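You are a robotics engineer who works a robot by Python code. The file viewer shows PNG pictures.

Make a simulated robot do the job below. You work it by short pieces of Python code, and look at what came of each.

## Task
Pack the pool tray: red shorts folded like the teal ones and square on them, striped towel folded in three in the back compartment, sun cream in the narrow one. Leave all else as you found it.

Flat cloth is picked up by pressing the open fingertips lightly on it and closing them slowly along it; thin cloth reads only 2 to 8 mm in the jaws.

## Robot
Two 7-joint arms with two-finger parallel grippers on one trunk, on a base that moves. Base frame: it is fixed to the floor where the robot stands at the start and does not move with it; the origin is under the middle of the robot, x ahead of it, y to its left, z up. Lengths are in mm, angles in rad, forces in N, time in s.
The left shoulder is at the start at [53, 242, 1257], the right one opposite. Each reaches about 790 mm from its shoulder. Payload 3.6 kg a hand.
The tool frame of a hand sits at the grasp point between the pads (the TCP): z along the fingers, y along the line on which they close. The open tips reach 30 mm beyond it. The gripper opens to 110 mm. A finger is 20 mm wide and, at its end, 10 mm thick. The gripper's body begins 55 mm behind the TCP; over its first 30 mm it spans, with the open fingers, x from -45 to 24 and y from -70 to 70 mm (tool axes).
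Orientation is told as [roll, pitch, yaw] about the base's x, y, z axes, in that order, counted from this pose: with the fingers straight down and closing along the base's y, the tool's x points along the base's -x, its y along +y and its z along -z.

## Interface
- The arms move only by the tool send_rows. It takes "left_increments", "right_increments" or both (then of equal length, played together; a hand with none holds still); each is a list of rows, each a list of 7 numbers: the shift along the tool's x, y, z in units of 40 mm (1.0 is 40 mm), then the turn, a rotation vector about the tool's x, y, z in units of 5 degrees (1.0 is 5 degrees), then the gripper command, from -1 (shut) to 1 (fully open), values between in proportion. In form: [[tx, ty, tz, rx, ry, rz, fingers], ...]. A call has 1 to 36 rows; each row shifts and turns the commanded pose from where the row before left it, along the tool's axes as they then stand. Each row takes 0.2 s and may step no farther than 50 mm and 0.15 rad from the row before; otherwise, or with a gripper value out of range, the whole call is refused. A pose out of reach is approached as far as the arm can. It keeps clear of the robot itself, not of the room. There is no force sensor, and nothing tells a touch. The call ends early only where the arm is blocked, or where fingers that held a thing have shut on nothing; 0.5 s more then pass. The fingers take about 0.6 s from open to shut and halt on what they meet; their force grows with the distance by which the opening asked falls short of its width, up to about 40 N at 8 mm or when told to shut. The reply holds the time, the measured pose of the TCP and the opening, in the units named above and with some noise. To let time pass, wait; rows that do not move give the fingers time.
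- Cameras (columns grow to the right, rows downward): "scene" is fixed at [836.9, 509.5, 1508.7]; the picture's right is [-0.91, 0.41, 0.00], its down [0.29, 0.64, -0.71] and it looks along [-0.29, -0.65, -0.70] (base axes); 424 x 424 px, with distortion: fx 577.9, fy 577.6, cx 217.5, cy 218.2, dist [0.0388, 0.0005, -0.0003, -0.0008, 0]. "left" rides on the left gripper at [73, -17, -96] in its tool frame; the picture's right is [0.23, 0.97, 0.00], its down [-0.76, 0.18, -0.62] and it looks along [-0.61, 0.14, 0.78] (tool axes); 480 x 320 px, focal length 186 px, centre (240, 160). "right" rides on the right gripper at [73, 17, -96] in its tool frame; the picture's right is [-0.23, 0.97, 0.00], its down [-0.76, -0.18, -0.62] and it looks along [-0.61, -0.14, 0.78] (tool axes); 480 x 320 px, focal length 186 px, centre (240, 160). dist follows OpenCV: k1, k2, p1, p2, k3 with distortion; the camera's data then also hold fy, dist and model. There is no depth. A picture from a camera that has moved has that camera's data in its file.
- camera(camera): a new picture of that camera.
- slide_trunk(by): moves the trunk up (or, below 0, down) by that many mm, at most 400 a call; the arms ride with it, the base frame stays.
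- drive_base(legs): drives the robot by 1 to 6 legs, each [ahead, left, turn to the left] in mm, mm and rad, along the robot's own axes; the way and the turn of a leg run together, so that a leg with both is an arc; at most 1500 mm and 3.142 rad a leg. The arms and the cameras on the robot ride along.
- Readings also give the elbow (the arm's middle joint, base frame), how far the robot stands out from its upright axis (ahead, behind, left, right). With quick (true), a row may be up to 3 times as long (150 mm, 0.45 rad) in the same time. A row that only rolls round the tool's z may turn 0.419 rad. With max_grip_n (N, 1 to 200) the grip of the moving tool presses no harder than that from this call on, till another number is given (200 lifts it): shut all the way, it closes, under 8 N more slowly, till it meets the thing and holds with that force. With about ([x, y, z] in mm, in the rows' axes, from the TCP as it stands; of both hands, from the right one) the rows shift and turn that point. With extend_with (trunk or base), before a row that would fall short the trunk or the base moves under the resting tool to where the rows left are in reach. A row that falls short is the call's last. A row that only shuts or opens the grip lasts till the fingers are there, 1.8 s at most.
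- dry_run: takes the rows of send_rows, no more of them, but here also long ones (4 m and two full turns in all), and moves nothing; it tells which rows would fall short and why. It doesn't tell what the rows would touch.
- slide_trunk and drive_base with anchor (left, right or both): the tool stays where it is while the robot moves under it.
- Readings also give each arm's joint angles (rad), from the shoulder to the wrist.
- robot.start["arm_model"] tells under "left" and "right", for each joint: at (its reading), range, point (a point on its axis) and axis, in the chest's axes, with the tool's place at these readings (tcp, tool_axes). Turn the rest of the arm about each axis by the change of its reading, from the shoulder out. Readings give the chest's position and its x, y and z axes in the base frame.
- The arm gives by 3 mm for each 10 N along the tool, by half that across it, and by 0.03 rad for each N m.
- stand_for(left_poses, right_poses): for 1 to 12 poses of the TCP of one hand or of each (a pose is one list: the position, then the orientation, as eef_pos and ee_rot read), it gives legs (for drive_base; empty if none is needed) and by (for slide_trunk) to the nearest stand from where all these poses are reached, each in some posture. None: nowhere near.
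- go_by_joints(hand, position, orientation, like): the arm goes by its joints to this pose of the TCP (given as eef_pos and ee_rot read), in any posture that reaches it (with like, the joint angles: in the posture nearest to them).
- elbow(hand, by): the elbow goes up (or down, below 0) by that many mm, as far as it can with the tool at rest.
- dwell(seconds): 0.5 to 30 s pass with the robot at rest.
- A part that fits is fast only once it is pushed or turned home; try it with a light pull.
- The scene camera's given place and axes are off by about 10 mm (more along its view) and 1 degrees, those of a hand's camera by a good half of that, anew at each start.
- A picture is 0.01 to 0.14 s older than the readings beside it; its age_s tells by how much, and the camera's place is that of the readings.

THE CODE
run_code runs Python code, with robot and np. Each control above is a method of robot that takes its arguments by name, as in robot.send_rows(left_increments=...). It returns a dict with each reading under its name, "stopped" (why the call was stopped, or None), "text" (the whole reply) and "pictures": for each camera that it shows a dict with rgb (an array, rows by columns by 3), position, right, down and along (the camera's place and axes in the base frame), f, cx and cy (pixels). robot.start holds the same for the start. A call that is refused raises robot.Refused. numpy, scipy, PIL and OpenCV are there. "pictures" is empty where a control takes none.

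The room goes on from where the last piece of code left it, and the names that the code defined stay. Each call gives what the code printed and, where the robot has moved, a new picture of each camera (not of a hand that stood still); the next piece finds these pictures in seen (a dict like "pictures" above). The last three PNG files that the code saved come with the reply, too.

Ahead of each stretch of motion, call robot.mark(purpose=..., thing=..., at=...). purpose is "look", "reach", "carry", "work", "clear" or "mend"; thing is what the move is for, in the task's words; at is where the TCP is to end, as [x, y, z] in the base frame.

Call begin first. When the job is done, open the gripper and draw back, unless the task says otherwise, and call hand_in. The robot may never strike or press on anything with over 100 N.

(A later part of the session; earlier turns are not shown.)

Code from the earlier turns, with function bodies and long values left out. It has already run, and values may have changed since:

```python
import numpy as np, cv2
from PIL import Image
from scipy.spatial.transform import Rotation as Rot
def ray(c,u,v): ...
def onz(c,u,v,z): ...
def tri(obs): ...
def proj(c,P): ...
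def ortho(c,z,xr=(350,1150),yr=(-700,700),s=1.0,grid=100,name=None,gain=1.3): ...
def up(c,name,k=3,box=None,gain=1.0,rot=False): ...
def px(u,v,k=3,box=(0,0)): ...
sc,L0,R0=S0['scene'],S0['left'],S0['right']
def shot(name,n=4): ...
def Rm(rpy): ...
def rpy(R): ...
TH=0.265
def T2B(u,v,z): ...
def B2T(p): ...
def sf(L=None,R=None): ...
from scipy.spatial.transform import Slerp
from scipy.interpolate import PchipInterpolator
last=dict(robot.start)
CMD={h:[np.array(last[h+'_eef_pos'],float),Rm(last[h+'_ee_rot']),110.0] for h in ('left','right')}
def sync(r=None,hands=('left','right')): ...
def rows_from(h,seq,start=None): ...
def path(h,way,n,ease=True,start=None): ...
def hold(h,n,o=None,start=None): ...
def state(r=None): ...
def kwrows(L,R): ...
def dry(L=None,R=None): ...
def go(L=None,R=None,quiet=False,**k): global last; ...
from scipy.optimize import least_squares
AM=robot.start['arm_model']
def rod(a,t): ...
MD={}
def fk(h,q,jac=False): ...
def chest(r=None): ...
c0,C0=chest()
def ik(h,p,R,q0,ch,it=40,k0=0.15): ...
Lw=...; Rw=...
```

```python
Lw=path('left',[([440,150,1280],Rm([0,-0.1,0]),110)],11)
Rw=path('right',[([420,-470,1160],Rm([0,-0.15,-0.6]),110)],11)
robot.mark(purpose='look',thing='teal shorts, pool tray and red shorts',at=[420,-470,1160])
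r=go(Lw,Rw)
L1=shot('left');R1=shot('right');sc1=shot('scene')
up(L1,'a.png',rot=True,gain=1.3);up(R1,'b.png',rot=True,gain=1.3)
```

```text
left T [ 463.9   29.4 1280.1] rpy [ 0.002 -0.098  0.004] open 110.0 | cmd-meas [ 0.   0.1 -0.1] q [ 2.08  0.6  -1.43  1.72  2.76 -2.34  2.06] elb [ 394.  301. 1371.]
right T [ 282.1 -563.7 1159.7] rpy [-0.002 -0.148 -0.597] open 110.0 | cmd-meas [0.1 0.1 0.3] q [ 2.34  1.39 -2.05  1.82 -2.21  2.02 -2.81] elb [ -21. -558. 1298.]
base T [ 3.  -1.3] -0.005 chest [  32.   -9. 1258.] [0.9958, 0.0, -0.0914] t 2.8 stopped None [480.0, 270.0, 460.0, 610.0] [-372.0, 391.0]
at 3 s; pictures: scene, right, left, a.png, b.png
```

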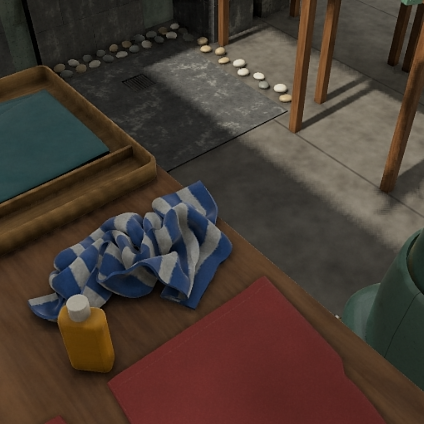

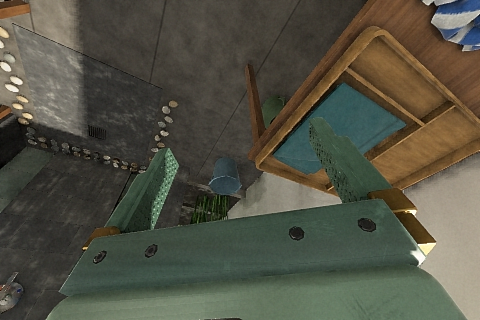

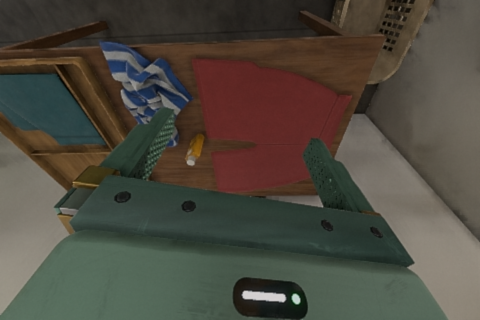

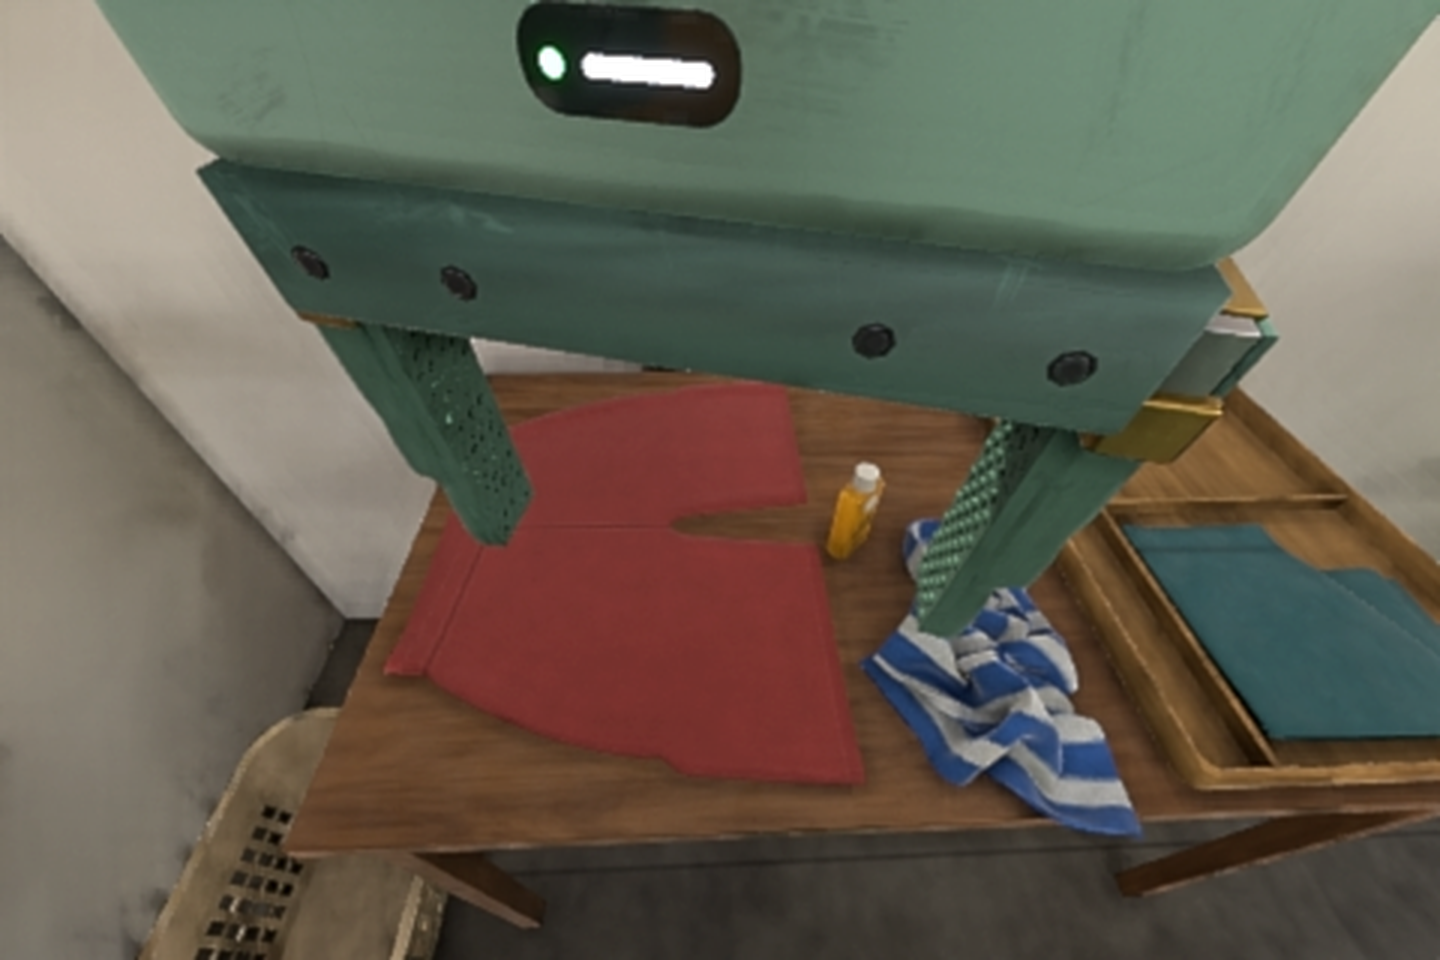

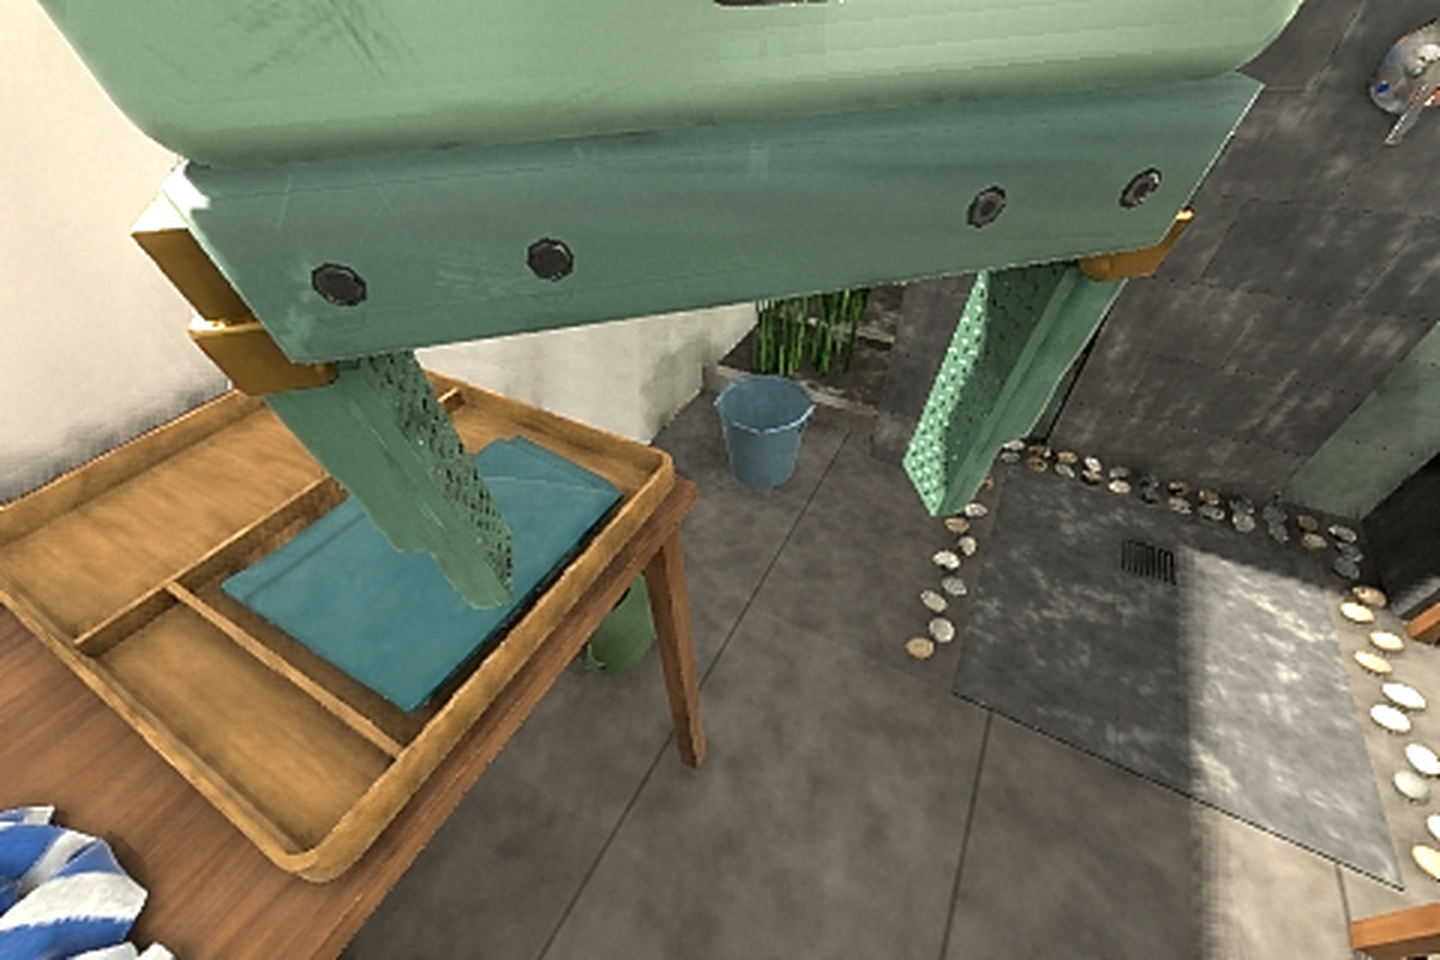

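```python
def zoom(c,name,box,k,gain=1.4,step=10):
    a=np.clip(c['rgb']*gain,0,255).astype(np.uint8)
    im=np.array(Image.fromarray(a).crop(box).resize(((box[2]-box[0])*k,(box[3]-box[1])*k),Image.BICUBIC))
    for u in range((box[0]//step+1)*step,box[2],step):
        x=int((u-box[0]+.5)*k);cv2.line(im,(x,0),(x,6),(255,255,0),1)
        if (u//step)%2==0:cv2.putText(im,str(u),(x-12,18),0,0.4,(255,255,0),1)
    for v in range((box[1]//step+1)*step,box[3],step):
        y=int((v-box[1]+.5)*k);cv2.line(im,(0,y),(6,y),(255,255,0),1)
        if (v//step)%2==0:cv2.putText(im,str(v),(8,y+4),0,0.4,(255,255,0),1)
    Image.fromarray(im).save(name)
zoom(L1,'a.png',(0,0,200,200),6)
zoom(L1,'b.png',(180,0,400,200),6)
zoom(R1,'c.png',(230,0,480,210),6)
```

```text
at 3 s; pictures: a.png, b.png, c.png
```

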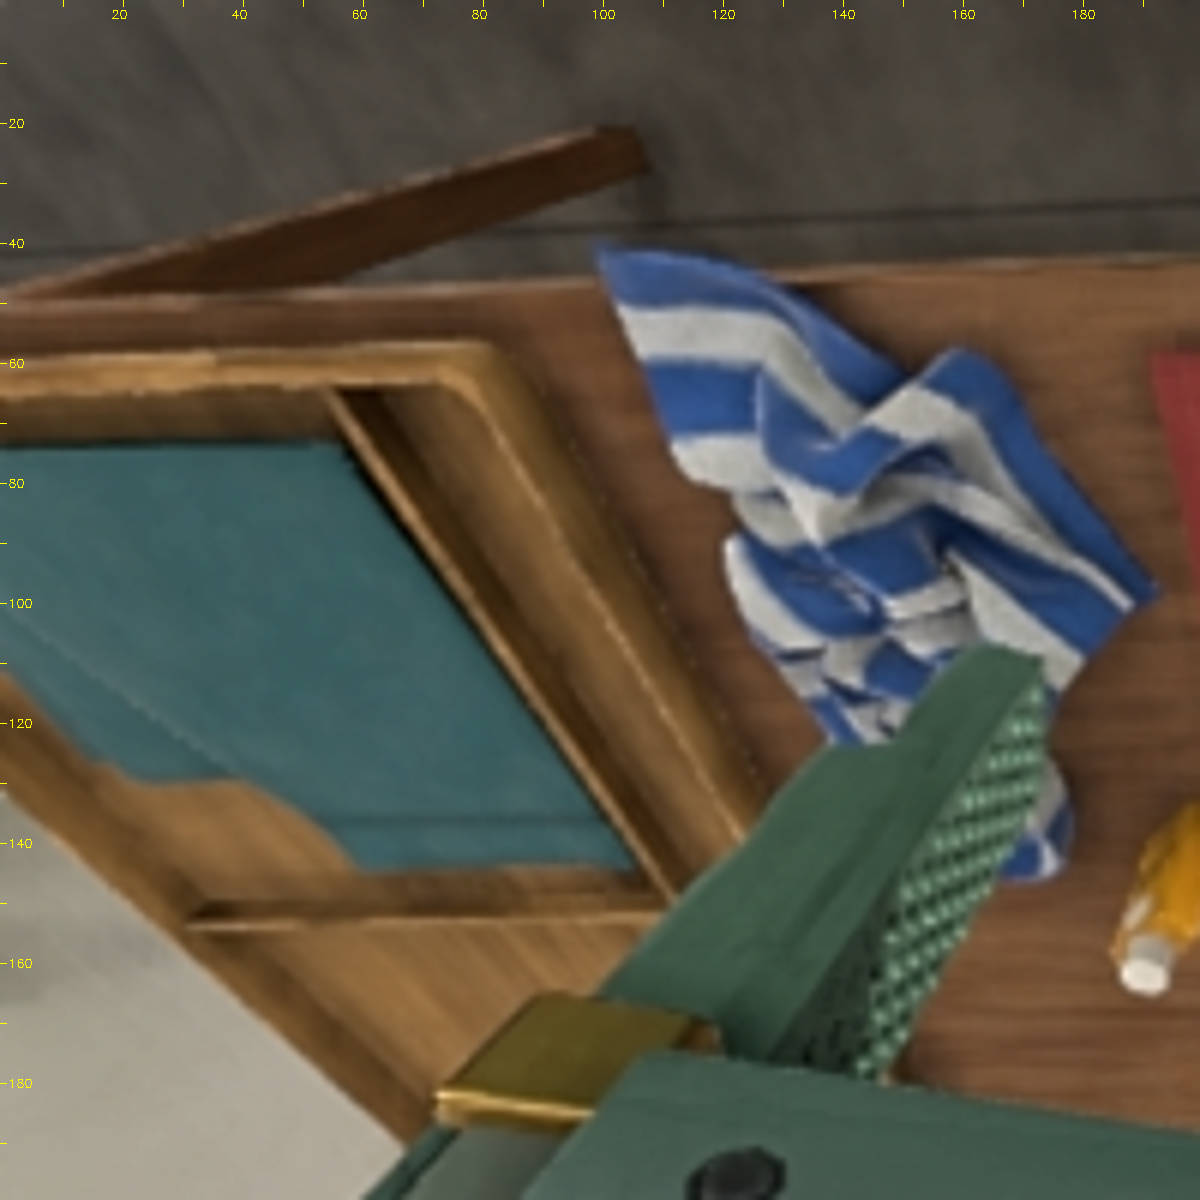

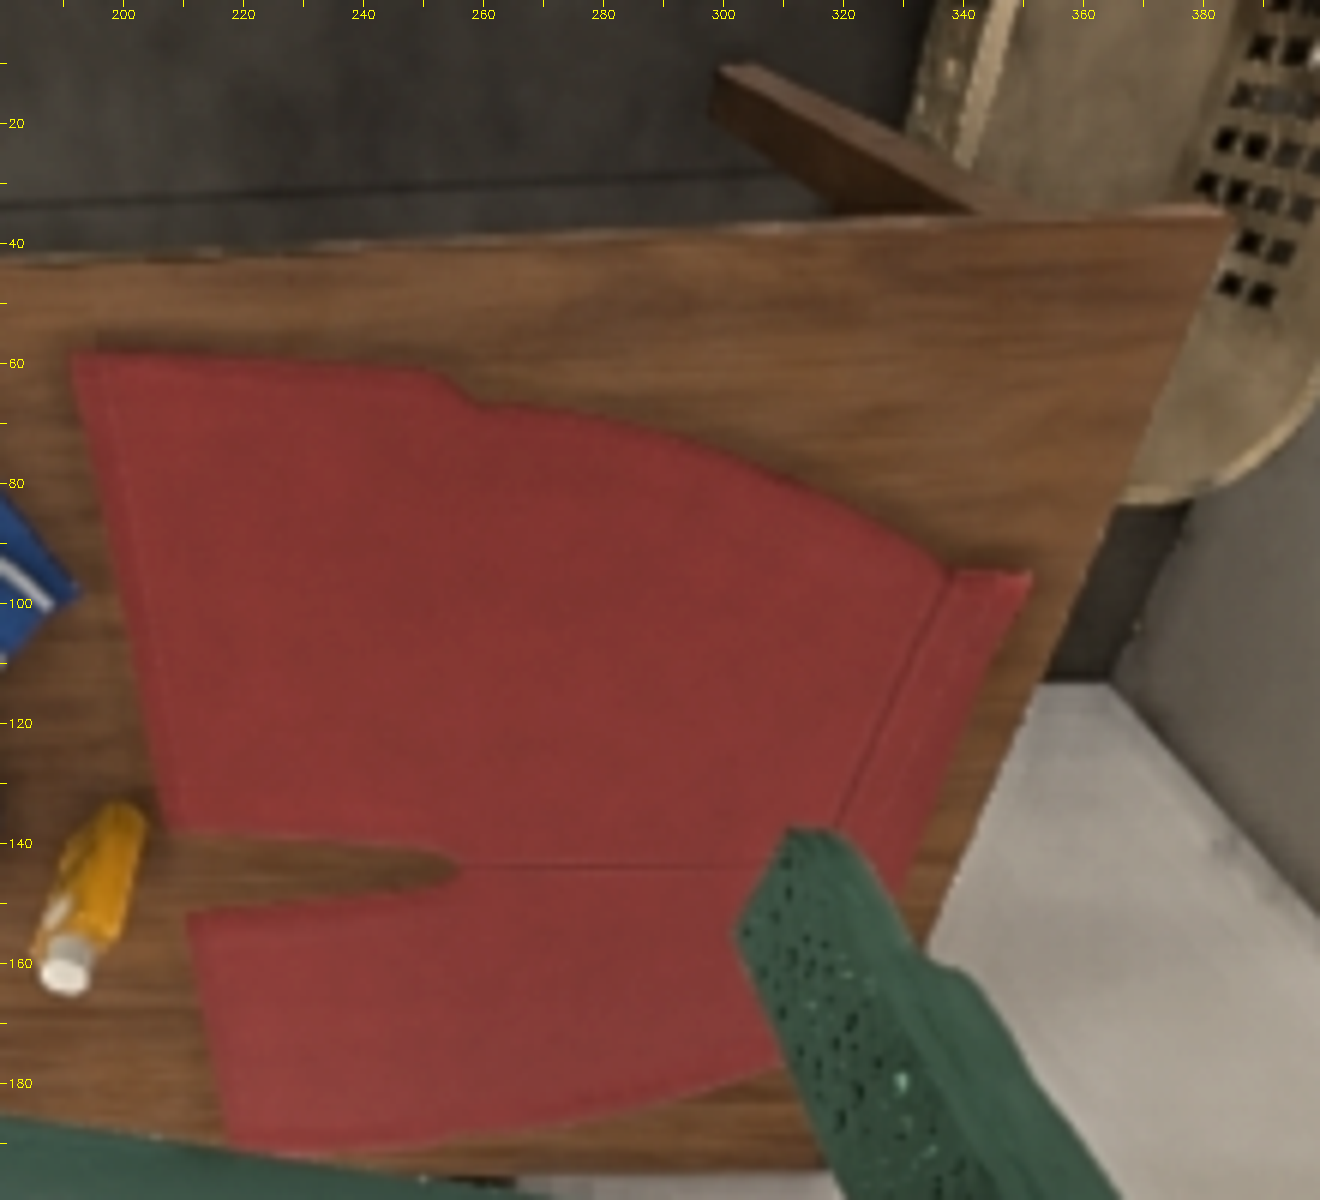

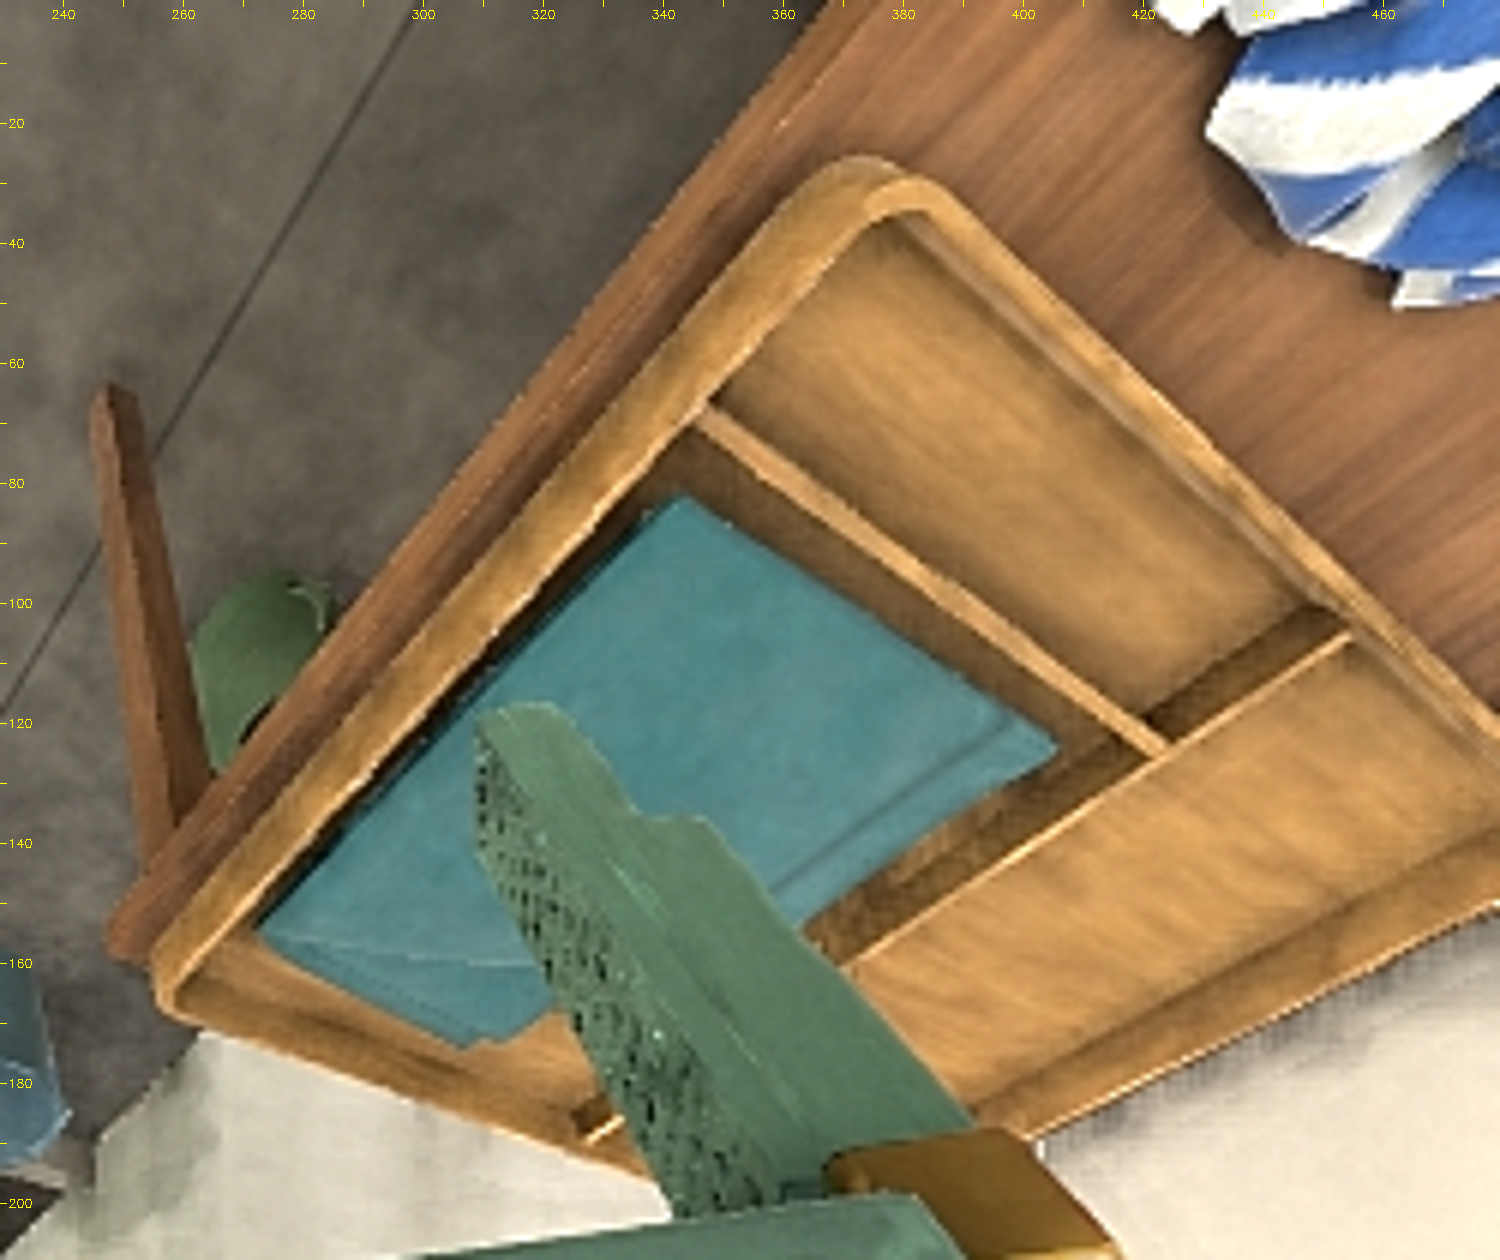

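```python
VIEW={'sc':('scene',sc1),'L0':('left',L0),'R0':('right',R0),'L1':('left',L1),'R1':('right',R1)}
pa=lambda u,v:px(u,v,6,(0,0));pb=lambda u,v:px(u,v,6,(180,0));pc=lambda u,v:px(u,v,6,(230,0));s7=lambda u,v:px(u,v,7,(0,55));pr=lambda u,v:px(1439-u,959-v)
OBS={
'hemN':{'sc':px(795,828),'L0':px(401,129),'R0':px(1025,322),'L1':pb(72,353)},
'hemNi':{'sc':px(324,1152),'L1':pb(165,832),'L0':px(517,484)},
'hemFi':{'sc':px(180,1248),'L0':px(543,541),'L1':pb(188,914)},
'crotch':{'L0':px(725,510),'R0':px(1330,545),'L1':pb(460,870)},
'waistN':{'L0':px(1128,298),'L1':pb(1031,572)},
'tabNL':{'L0':px(1293,15),'L1':pb(1234,215)},
'towA':{'sc':px(600,541),'R0':px(645,415),'L1':pa(597,247)},
'towB':{'sc':px(585,927),'L0':px(436,318),'L1':pa(1160,597)},
'tealNL':{'sc':s7(766,668),'L1':pa(345,447),'R1':pc(684,494)},
'tealFL':{'L1':pa(637,867),'R1':pc(1058,746)},
'tealNR':{'sc':s7(318,239),'R1':pc(259,933)},
'divN':{'sc':s7(912,635),'L1':pa(335,392),'R1':pc(700,412)},
'xdivR':{'L1':pa(190,928),'R1':pc(590,1138)},
'cap':{'sc':px(232,908),'L1':pa(1145,973)},
'shA':{'sc':(287,110),'R1':pr(1402,888)},
'shB':{'R0':px(183,217),'R1':pr(953,692)},
'peb':{'R0':px(200,282),'R1':pr(920,648)},
'drain':{'sc':px(415,247),'R1':pr(1148,561)},
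}
ZC={'hemN':('t',3),'hemNi':('t',3),'hemFi':('t',3),'crotch':('t',3),'waistN':('t',4),'tabNL':('t',0),'shA':('f',2),'shB':('f',2),'drain':('f',2)}
CAL={k:np.zeros(6) for k in ('scene','left','right')}
def cal(c,name,d=None):
    d=CAL[name] if d is None else d
    A=np.array([c['right'],c['down'],c['along']],float).T
    U,_,Vt=np.linalg.svd(A);A=U@Vt
    A2=A@Rot.from_rotvec(d[3:]).as_matrix();o=dict(c)
    o['position']=np.array(c['position'])+A@d[:3];o['right'],o['down'],o['along']=A2.T;return o
def bundle(zt0=805,zprior=None,verbose=True):
    global PTS,ZT
    names=list(OBS);cams=['scene','left','right'];vs=[v for v in VIEW if v!='sc']
    P0=[tri([(cal(VIEW[v][1],VIEW[v][0]),*uv) for v,uv in OBS[n].items()])[0] for n in names]
    x0=np.r_[np.concatenate([CAL[k] for k in cams]),zt0,np.ravel(P0),np.zeros(6*len(vs))]
    def res(x,det=False):
        D={k:x[6*i:6*i+6] for i,k in enumerate(cams)};zt=x[18];P=x[19:19+3*len(names)].reshape(-1,3);E=x[19+3*len(names):].reshape(-1,6)
        C={v:cal(VIEW[v][1],VIEW[v][0],D[VIEW[v][0]]+(E[vs.index(v)] if v!='sc' else 0)) for v in VIEW};out=[];dd={}
        for n,p in zip(names,P):
            for v,uv in OBS[n].items():
                e=proj(C[v],p)-uv;out+=list(e/0.6);dd[n,v]=e
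            if n in ZC: out.append((p[2]-(zt if ZC[n][0]=='t' else 0)-ZC[n][1])/(1.5 if ZC[n][0]=='t' else 4))
        for k in cams:
            s=(8,0.012) if k=='scene' else (4,0.007)
            out+=list(D[k][:3]/s[0])+list(D[k][3:]/s[1])
        out+=list((E/[1.5,1.5,1.5,.003,.003,.003]).ravel())
        if zprior: out.append((zt-zprior[0])/zprior[1])
        return dd if det else np.array(out)
    s=least_squares(res,x0,loss='soft_l1',x_scale='jac');x=s.x
    for i,k in enumerate(cams): CAL[k]=x[6*i:6*i+6]
    ZT=x[18];PTS=dict(zip(names,x[19:19+3*len(names)].reshape(-1,3)))
    if verbose:
        cov=np.linalg.pinv(s.jac.T@s.jac)
        print('zt',ZT,'+-',cov[18,18]**.5,'cost',s.cost);dd=res(x,True)
        for k in cams: print(k,CAL[k][:3].round(1),np.degrees(CAL[k][3:]).round(2))
        for n in names: print(n,B2T(PTS[n]).round(1),{v:round(float(np.linalg.norm(dd[n,v])),1) for v in OBS[n]})
bundle()
def orthoT(c,cam,z,ur=(430,1250),vr=(-950,450),s=1.0,grid=100,name=None,gain=1.3):
    c=cal(c,cam);o=dict(c)
    for k in ('position','right','down','along'): o[k]=B2T(c[k])
    return ortho(o,z,ur,vr,s,grid,name,gain)
orthoT(L1,'left',ZT,name='a.png');orthoT(R1,'right',ZT+20,name='b.png');orthoT(sc1,'scene',ZT,name='c.png',gain=1.7);
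```

```text
zt 799.2581677230787 +- 5.691337538847176 cost 15.28187938927525
scene [-3.5 11.   5.4] [-0.46 -0.23  0.46]
left [-2.   3.7 -5.4] [-0.   -0.37  0.21]
right [ 0.8 -6.1 -1.2] [ 0.18  0.5  -0.3 ]
hemN [ 532.9 -123.2  803.2] {'sc': 0.2, 'L0': 0.2, 'R0': 0.4, 'L1': 0.3}
hemNi [ 815.2 -124.2  800.8] {'sc': 0.7, 'L1': 0.5, 'L0': 1.3}
hemFi [ 885.8 -122.4  802.8] {'sc': 0.4, 'L0': 1.0, 'L1': 0.3}
crotch [850.7  65.1 802.1] {'L0': 0.1, 'R0': 0.1, 'L1': 0.0}
waistN [653.9 362.3 803.4] {'L0': 0.2, 'L1': 0.4}
tabNL [497.6 390.3 799. ] {'L0': 0.2, 'L1': 0.3}
towA [ 477.5 -355.8  812.3] {'sc': 0.1, 'R0': 0.4, 'L1': 0.6}
towB [ 653.  -145.4  800.8] {'sc': 0.2, 'L0': 0.1, 'L1': 0.3}
tealNL [ 557.6 -528.6  816.7] {'sc': 0.6, 'L1': 0.5, 'R1': 0.4}
tealFL [ 820.9 -527.1  818. ] {'L1': 0.0, 'R1': 0.0}
tealNR [ 549.7 -801.1  815.3] {'sc': 0.3, 'R1': 0.8}
divN [ 528.  -503.   828.5] {'sc': 0.3, 'L1': 0.3, 'R1': 0.3}
xdivR [ 854.7 -853.2  831.5] {'L1': 0.2, 'R1': 0.2}
cap [ 812.  -163.   934.3] {'sc': 0.1, 'L1': 0.3}
shA [ -673.4 -1223.5     1.9] {'sc': 0.2, 'R1': 0.2}
shB [   90.6 -1229.1     1.6] {'R0': 0.2, 'R1': 0.3}
peb [  184.1 -1280.9    40.5] {'R0': 0.1, 'R1': 0.1}
drain [-2.9370e+02 -1.8485e+03  1.6000e+00] {'sc': 0.3, 'R1': 0.6}
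at 3 s; pictures: a.png, b.png, c.png
```

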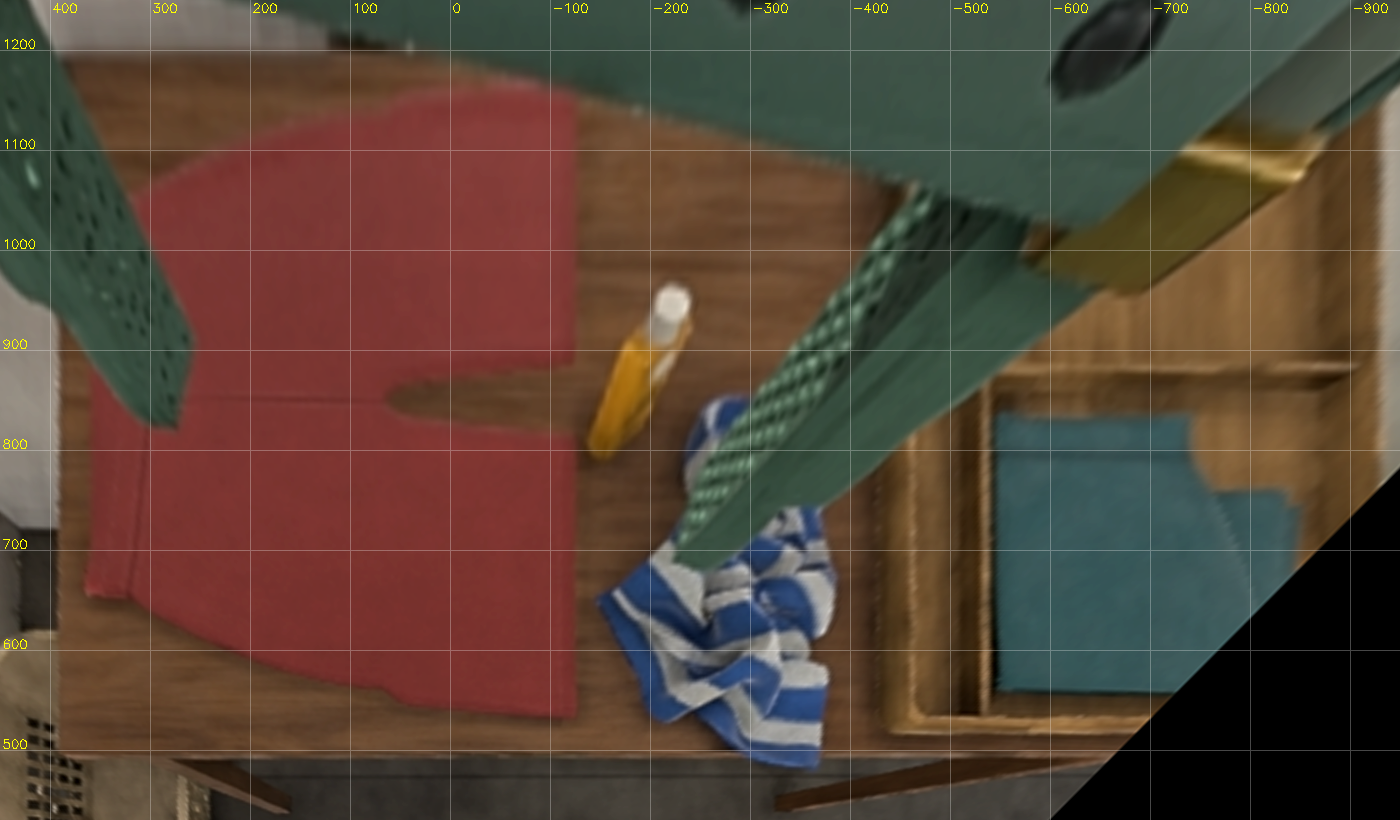

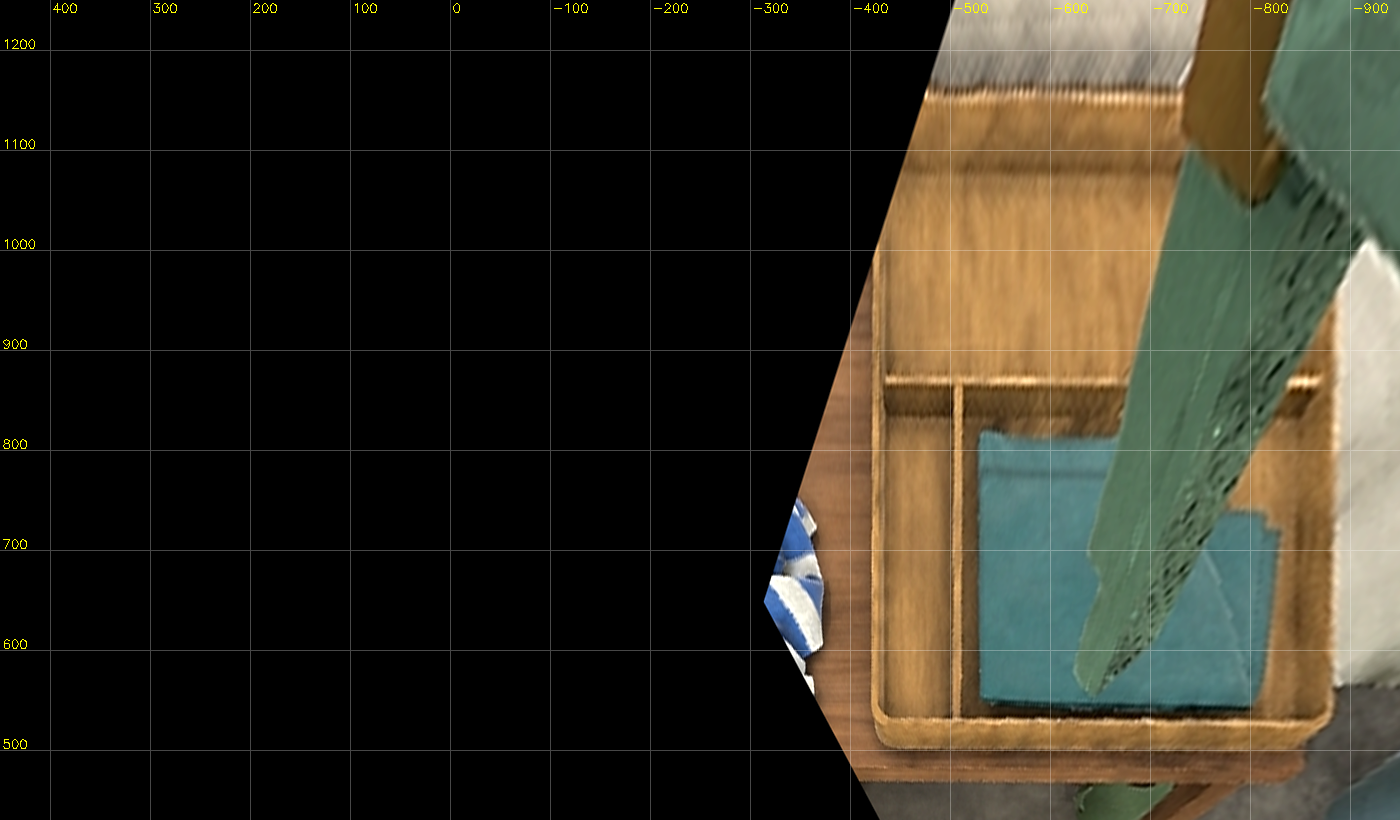

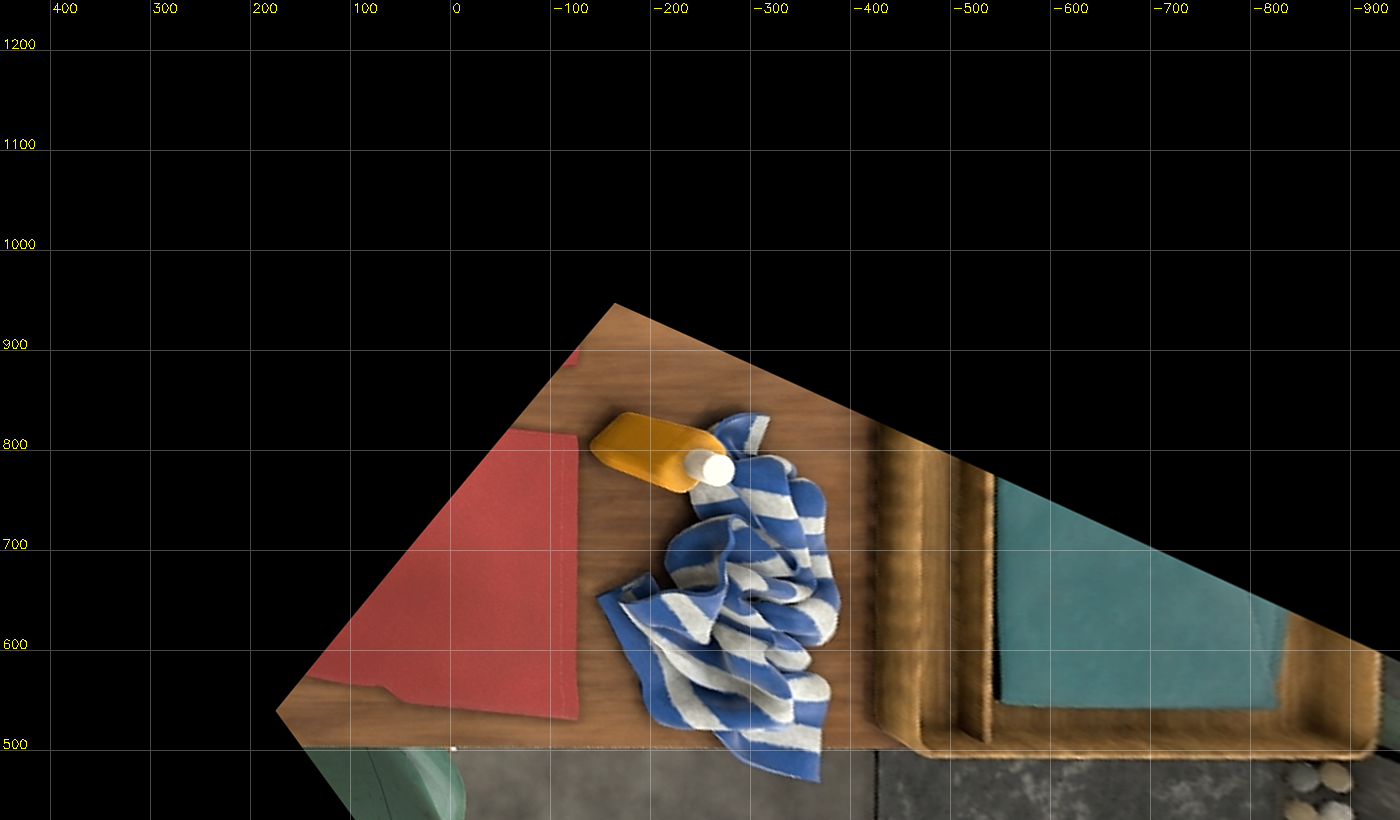

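```python
R1b=shot('right',12);L1b=shot('left',12)
up(R1b,'a.png',k=9,box=(255,65,420,190),gain=2.0,rot=True)
up(L1b,'b.png',k=11,box=(0,60,120,155),gain=2.4,rot=True)
up(L0,'c.png',k=14,box=(0,115,80,195),gain=2.4,rot=True)
```

```text
at 3 s; pictures: a.png, b.png, c.png
```

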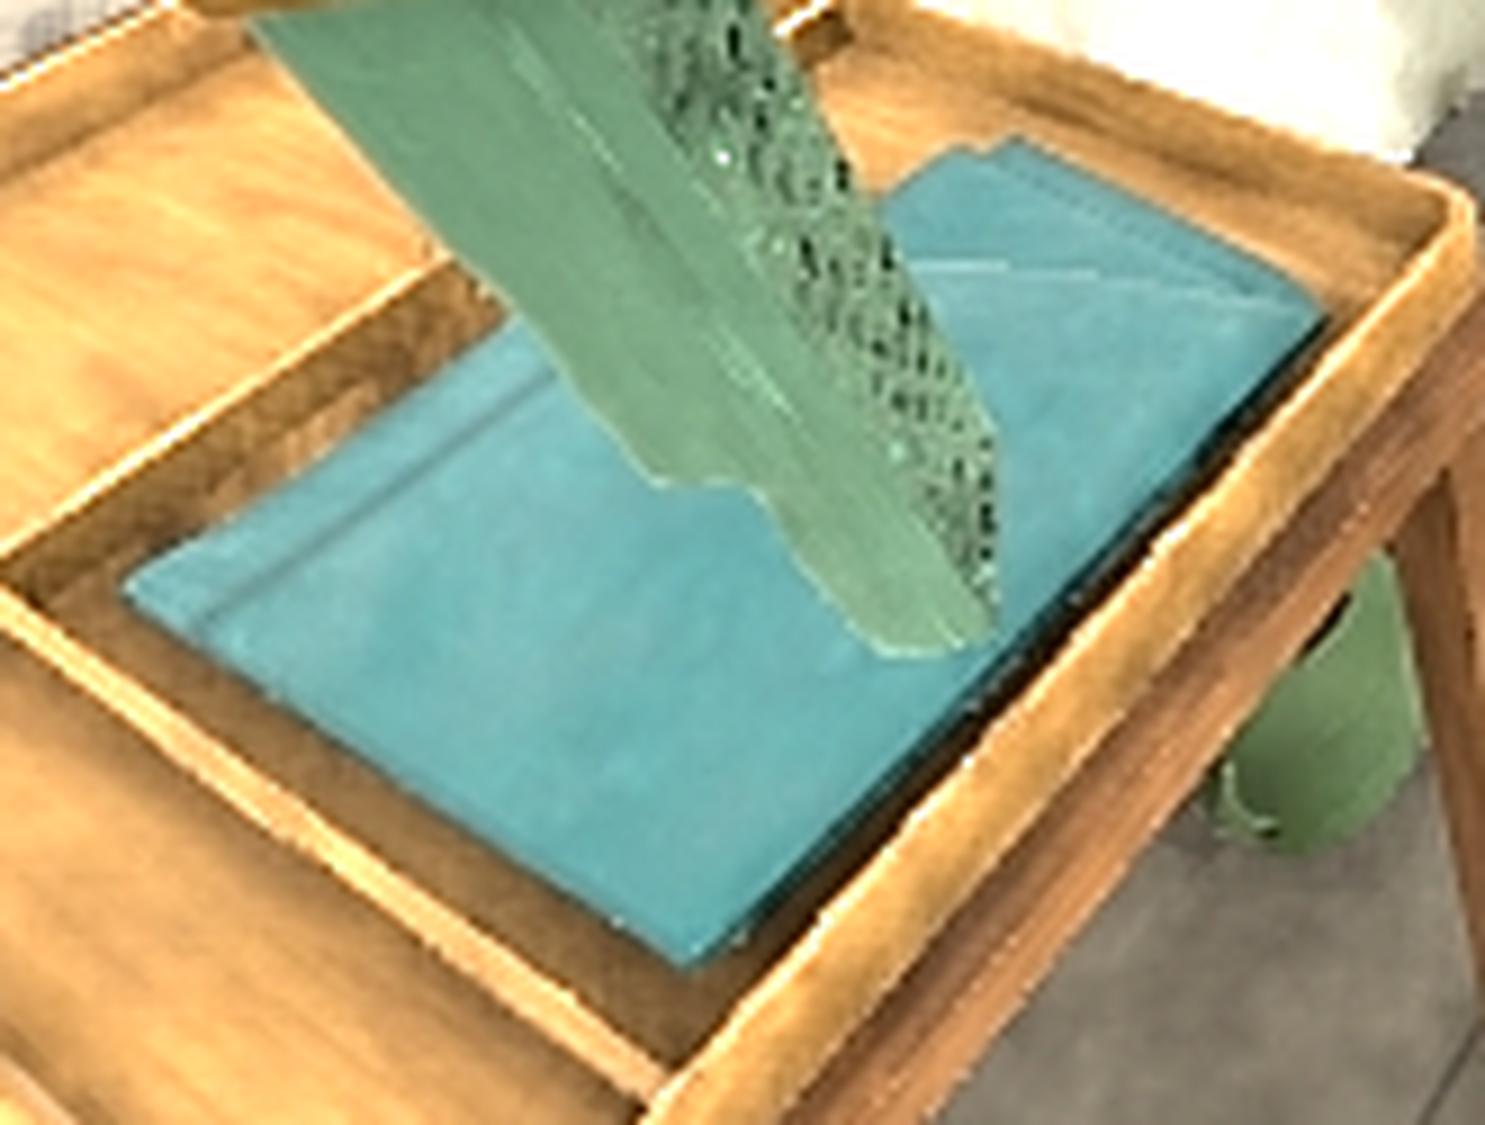

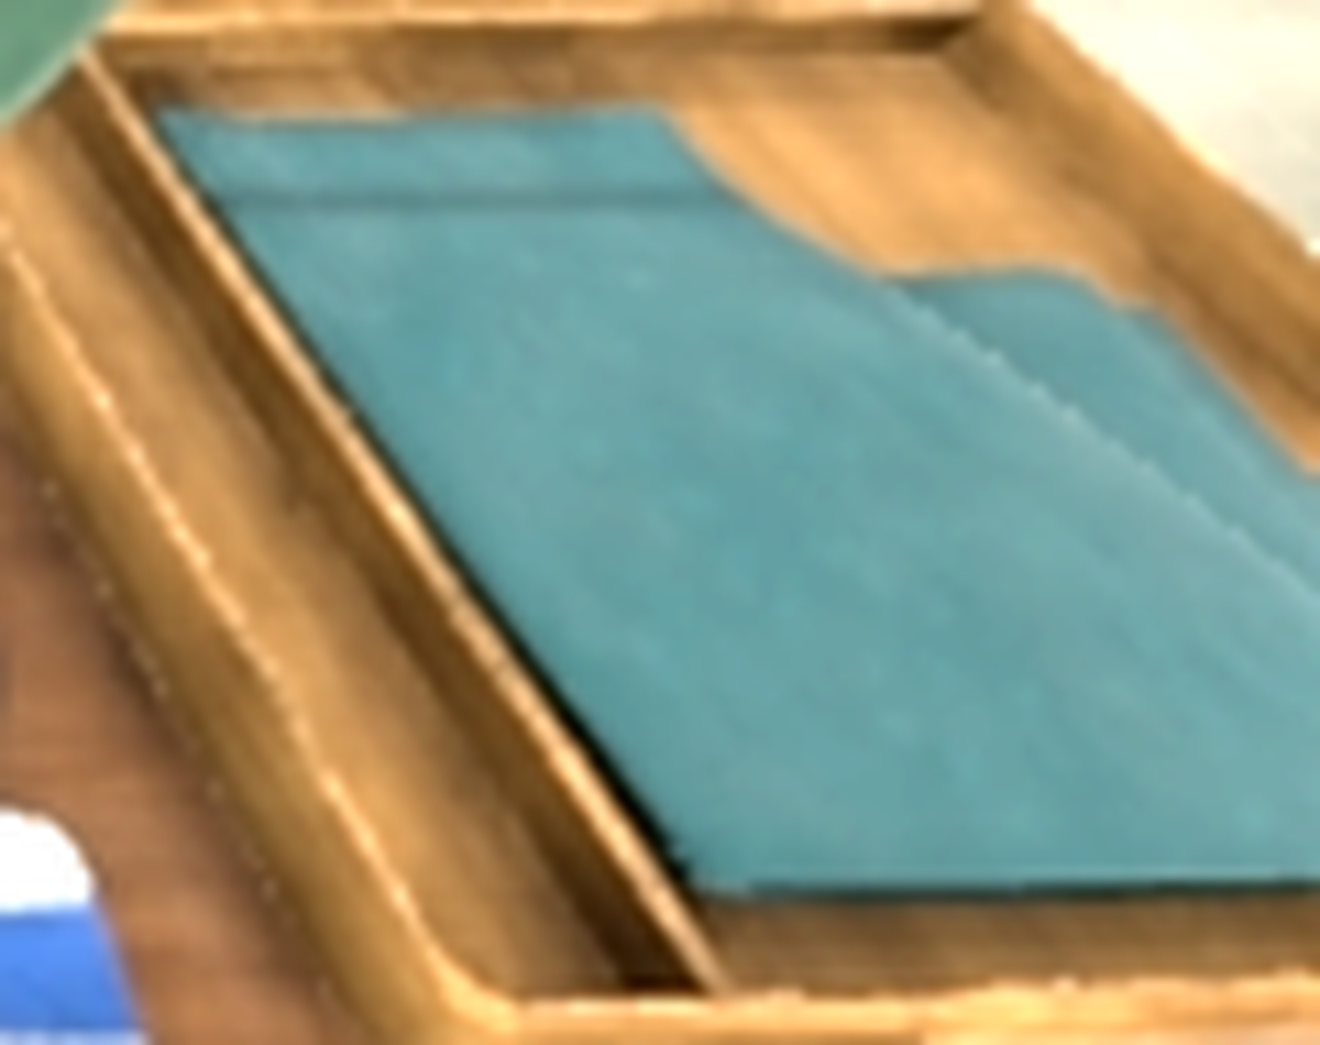

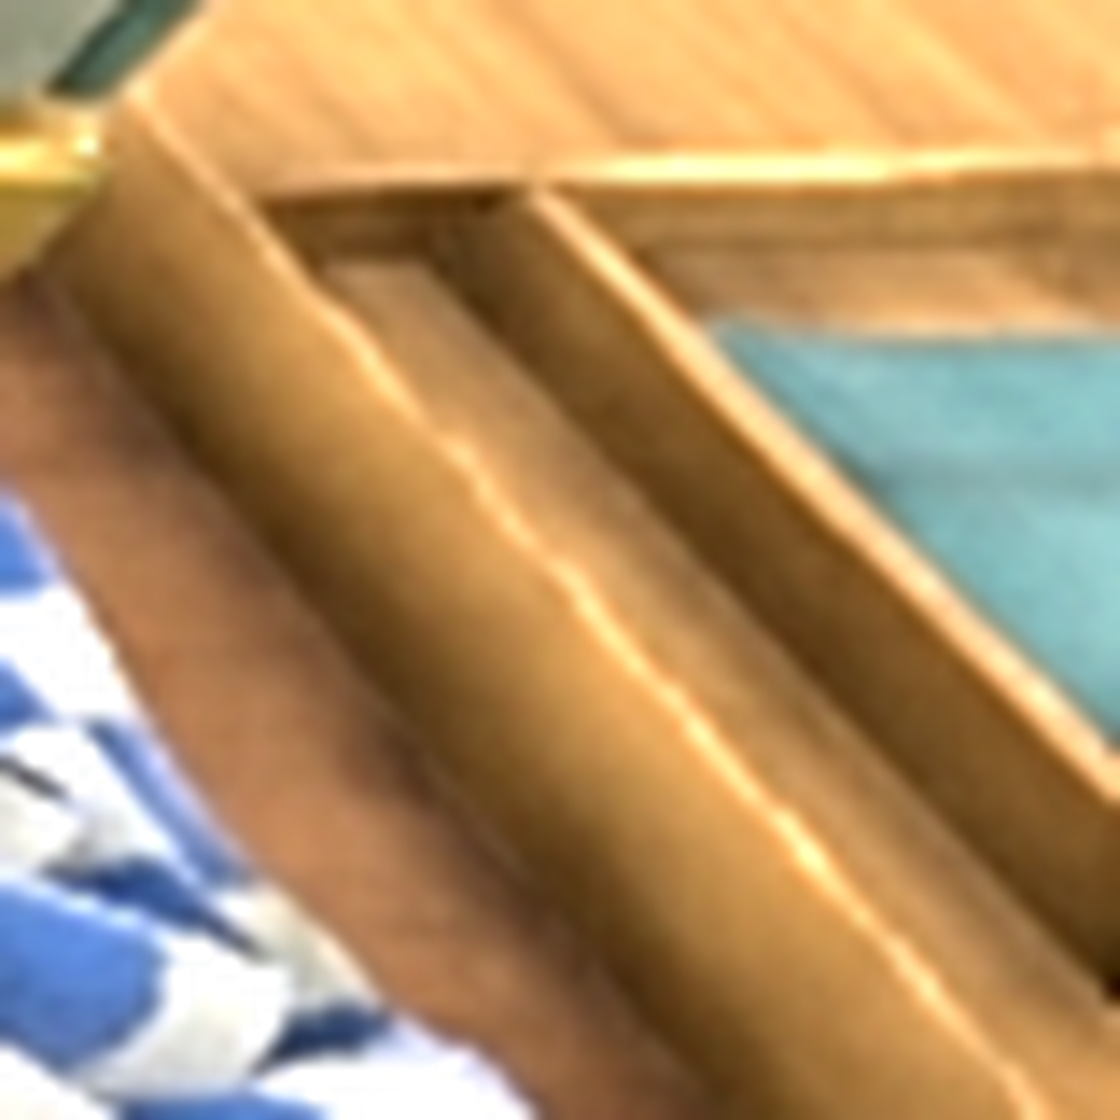

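```python
def leg_to(u,v,hd):
    x,y,h=last['robot x, y, heading'];t=T2B(u,v,0)[:2]-[x,y];dh=hd-h
    a=h+dh/2;k=1/np.sinc(dh/2/np.pi)
    return [float(k*(np.cos(a)*t[0]+np.sin(a)*t[1])),float(k*(-np.sin(a)*t[0]+np.cos(a)*t[1])),float(dh)]
def drive(legs,**k):
    global last
    last=robot.drive_base(legs=legs,**k);sync();state()
    if last['stopped']:print(last['text'])
    return last
def trunk(by,**k):
    global last
    last=robot.slide_trunk(by=float(by),**k);sync();state()
    if last['stopped']:print(last['text'])
    return last
def mark(p,thing,T): robot.mark(purpose=p,thing=thing,at=[float(round(x)) for x in T2B(*T)])
mark('reach','red shorts',(690,180,1280))
lg=leg_to(250,50,TH);print(lg)
drive([lg])
L2=shot('left');R2=shot('right');sc2=shot('scene')
up(L2,'a.png',rot=True,gain=1.3);up(R2,'b.png',rot=True,gain=1.3);up(sc2,'c.png',gain=1.8)
```

```text
[238.61175930890408, 84.3592623762216, 0.27]
left T [ 685.9  205.7 1279.9] rpy [ 0.002 -0.098  0.272] open 110.0 | cmd-meas [0. 0. 0.] q [ 2.08  0.6  -1.42  1.72  2.76 -2.34  2.06] elb [ 546.  450. 1371.]
right T [ 668.8 -414.1 1159.9] rpy [-0.002 -0.148 -0.328] open 110.0 | cmd-meas [0. 0. 0.] q [ 2.34  1.39 -2.05  1.82 -2.21  2.03 -2.81] elb [ 375. -489. 1298.]
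base T [247.3  53.8] 0.269 chest [ 280.   54. 1258.] [0.9597, 0.2657, -0.0916] t 6.5 stopped None [480.0, 300.0, 460.0, 610.0] [-372.0, 391.0]
at 6 s; pictures: scene, right, left, a.png, b.png, c.png
```

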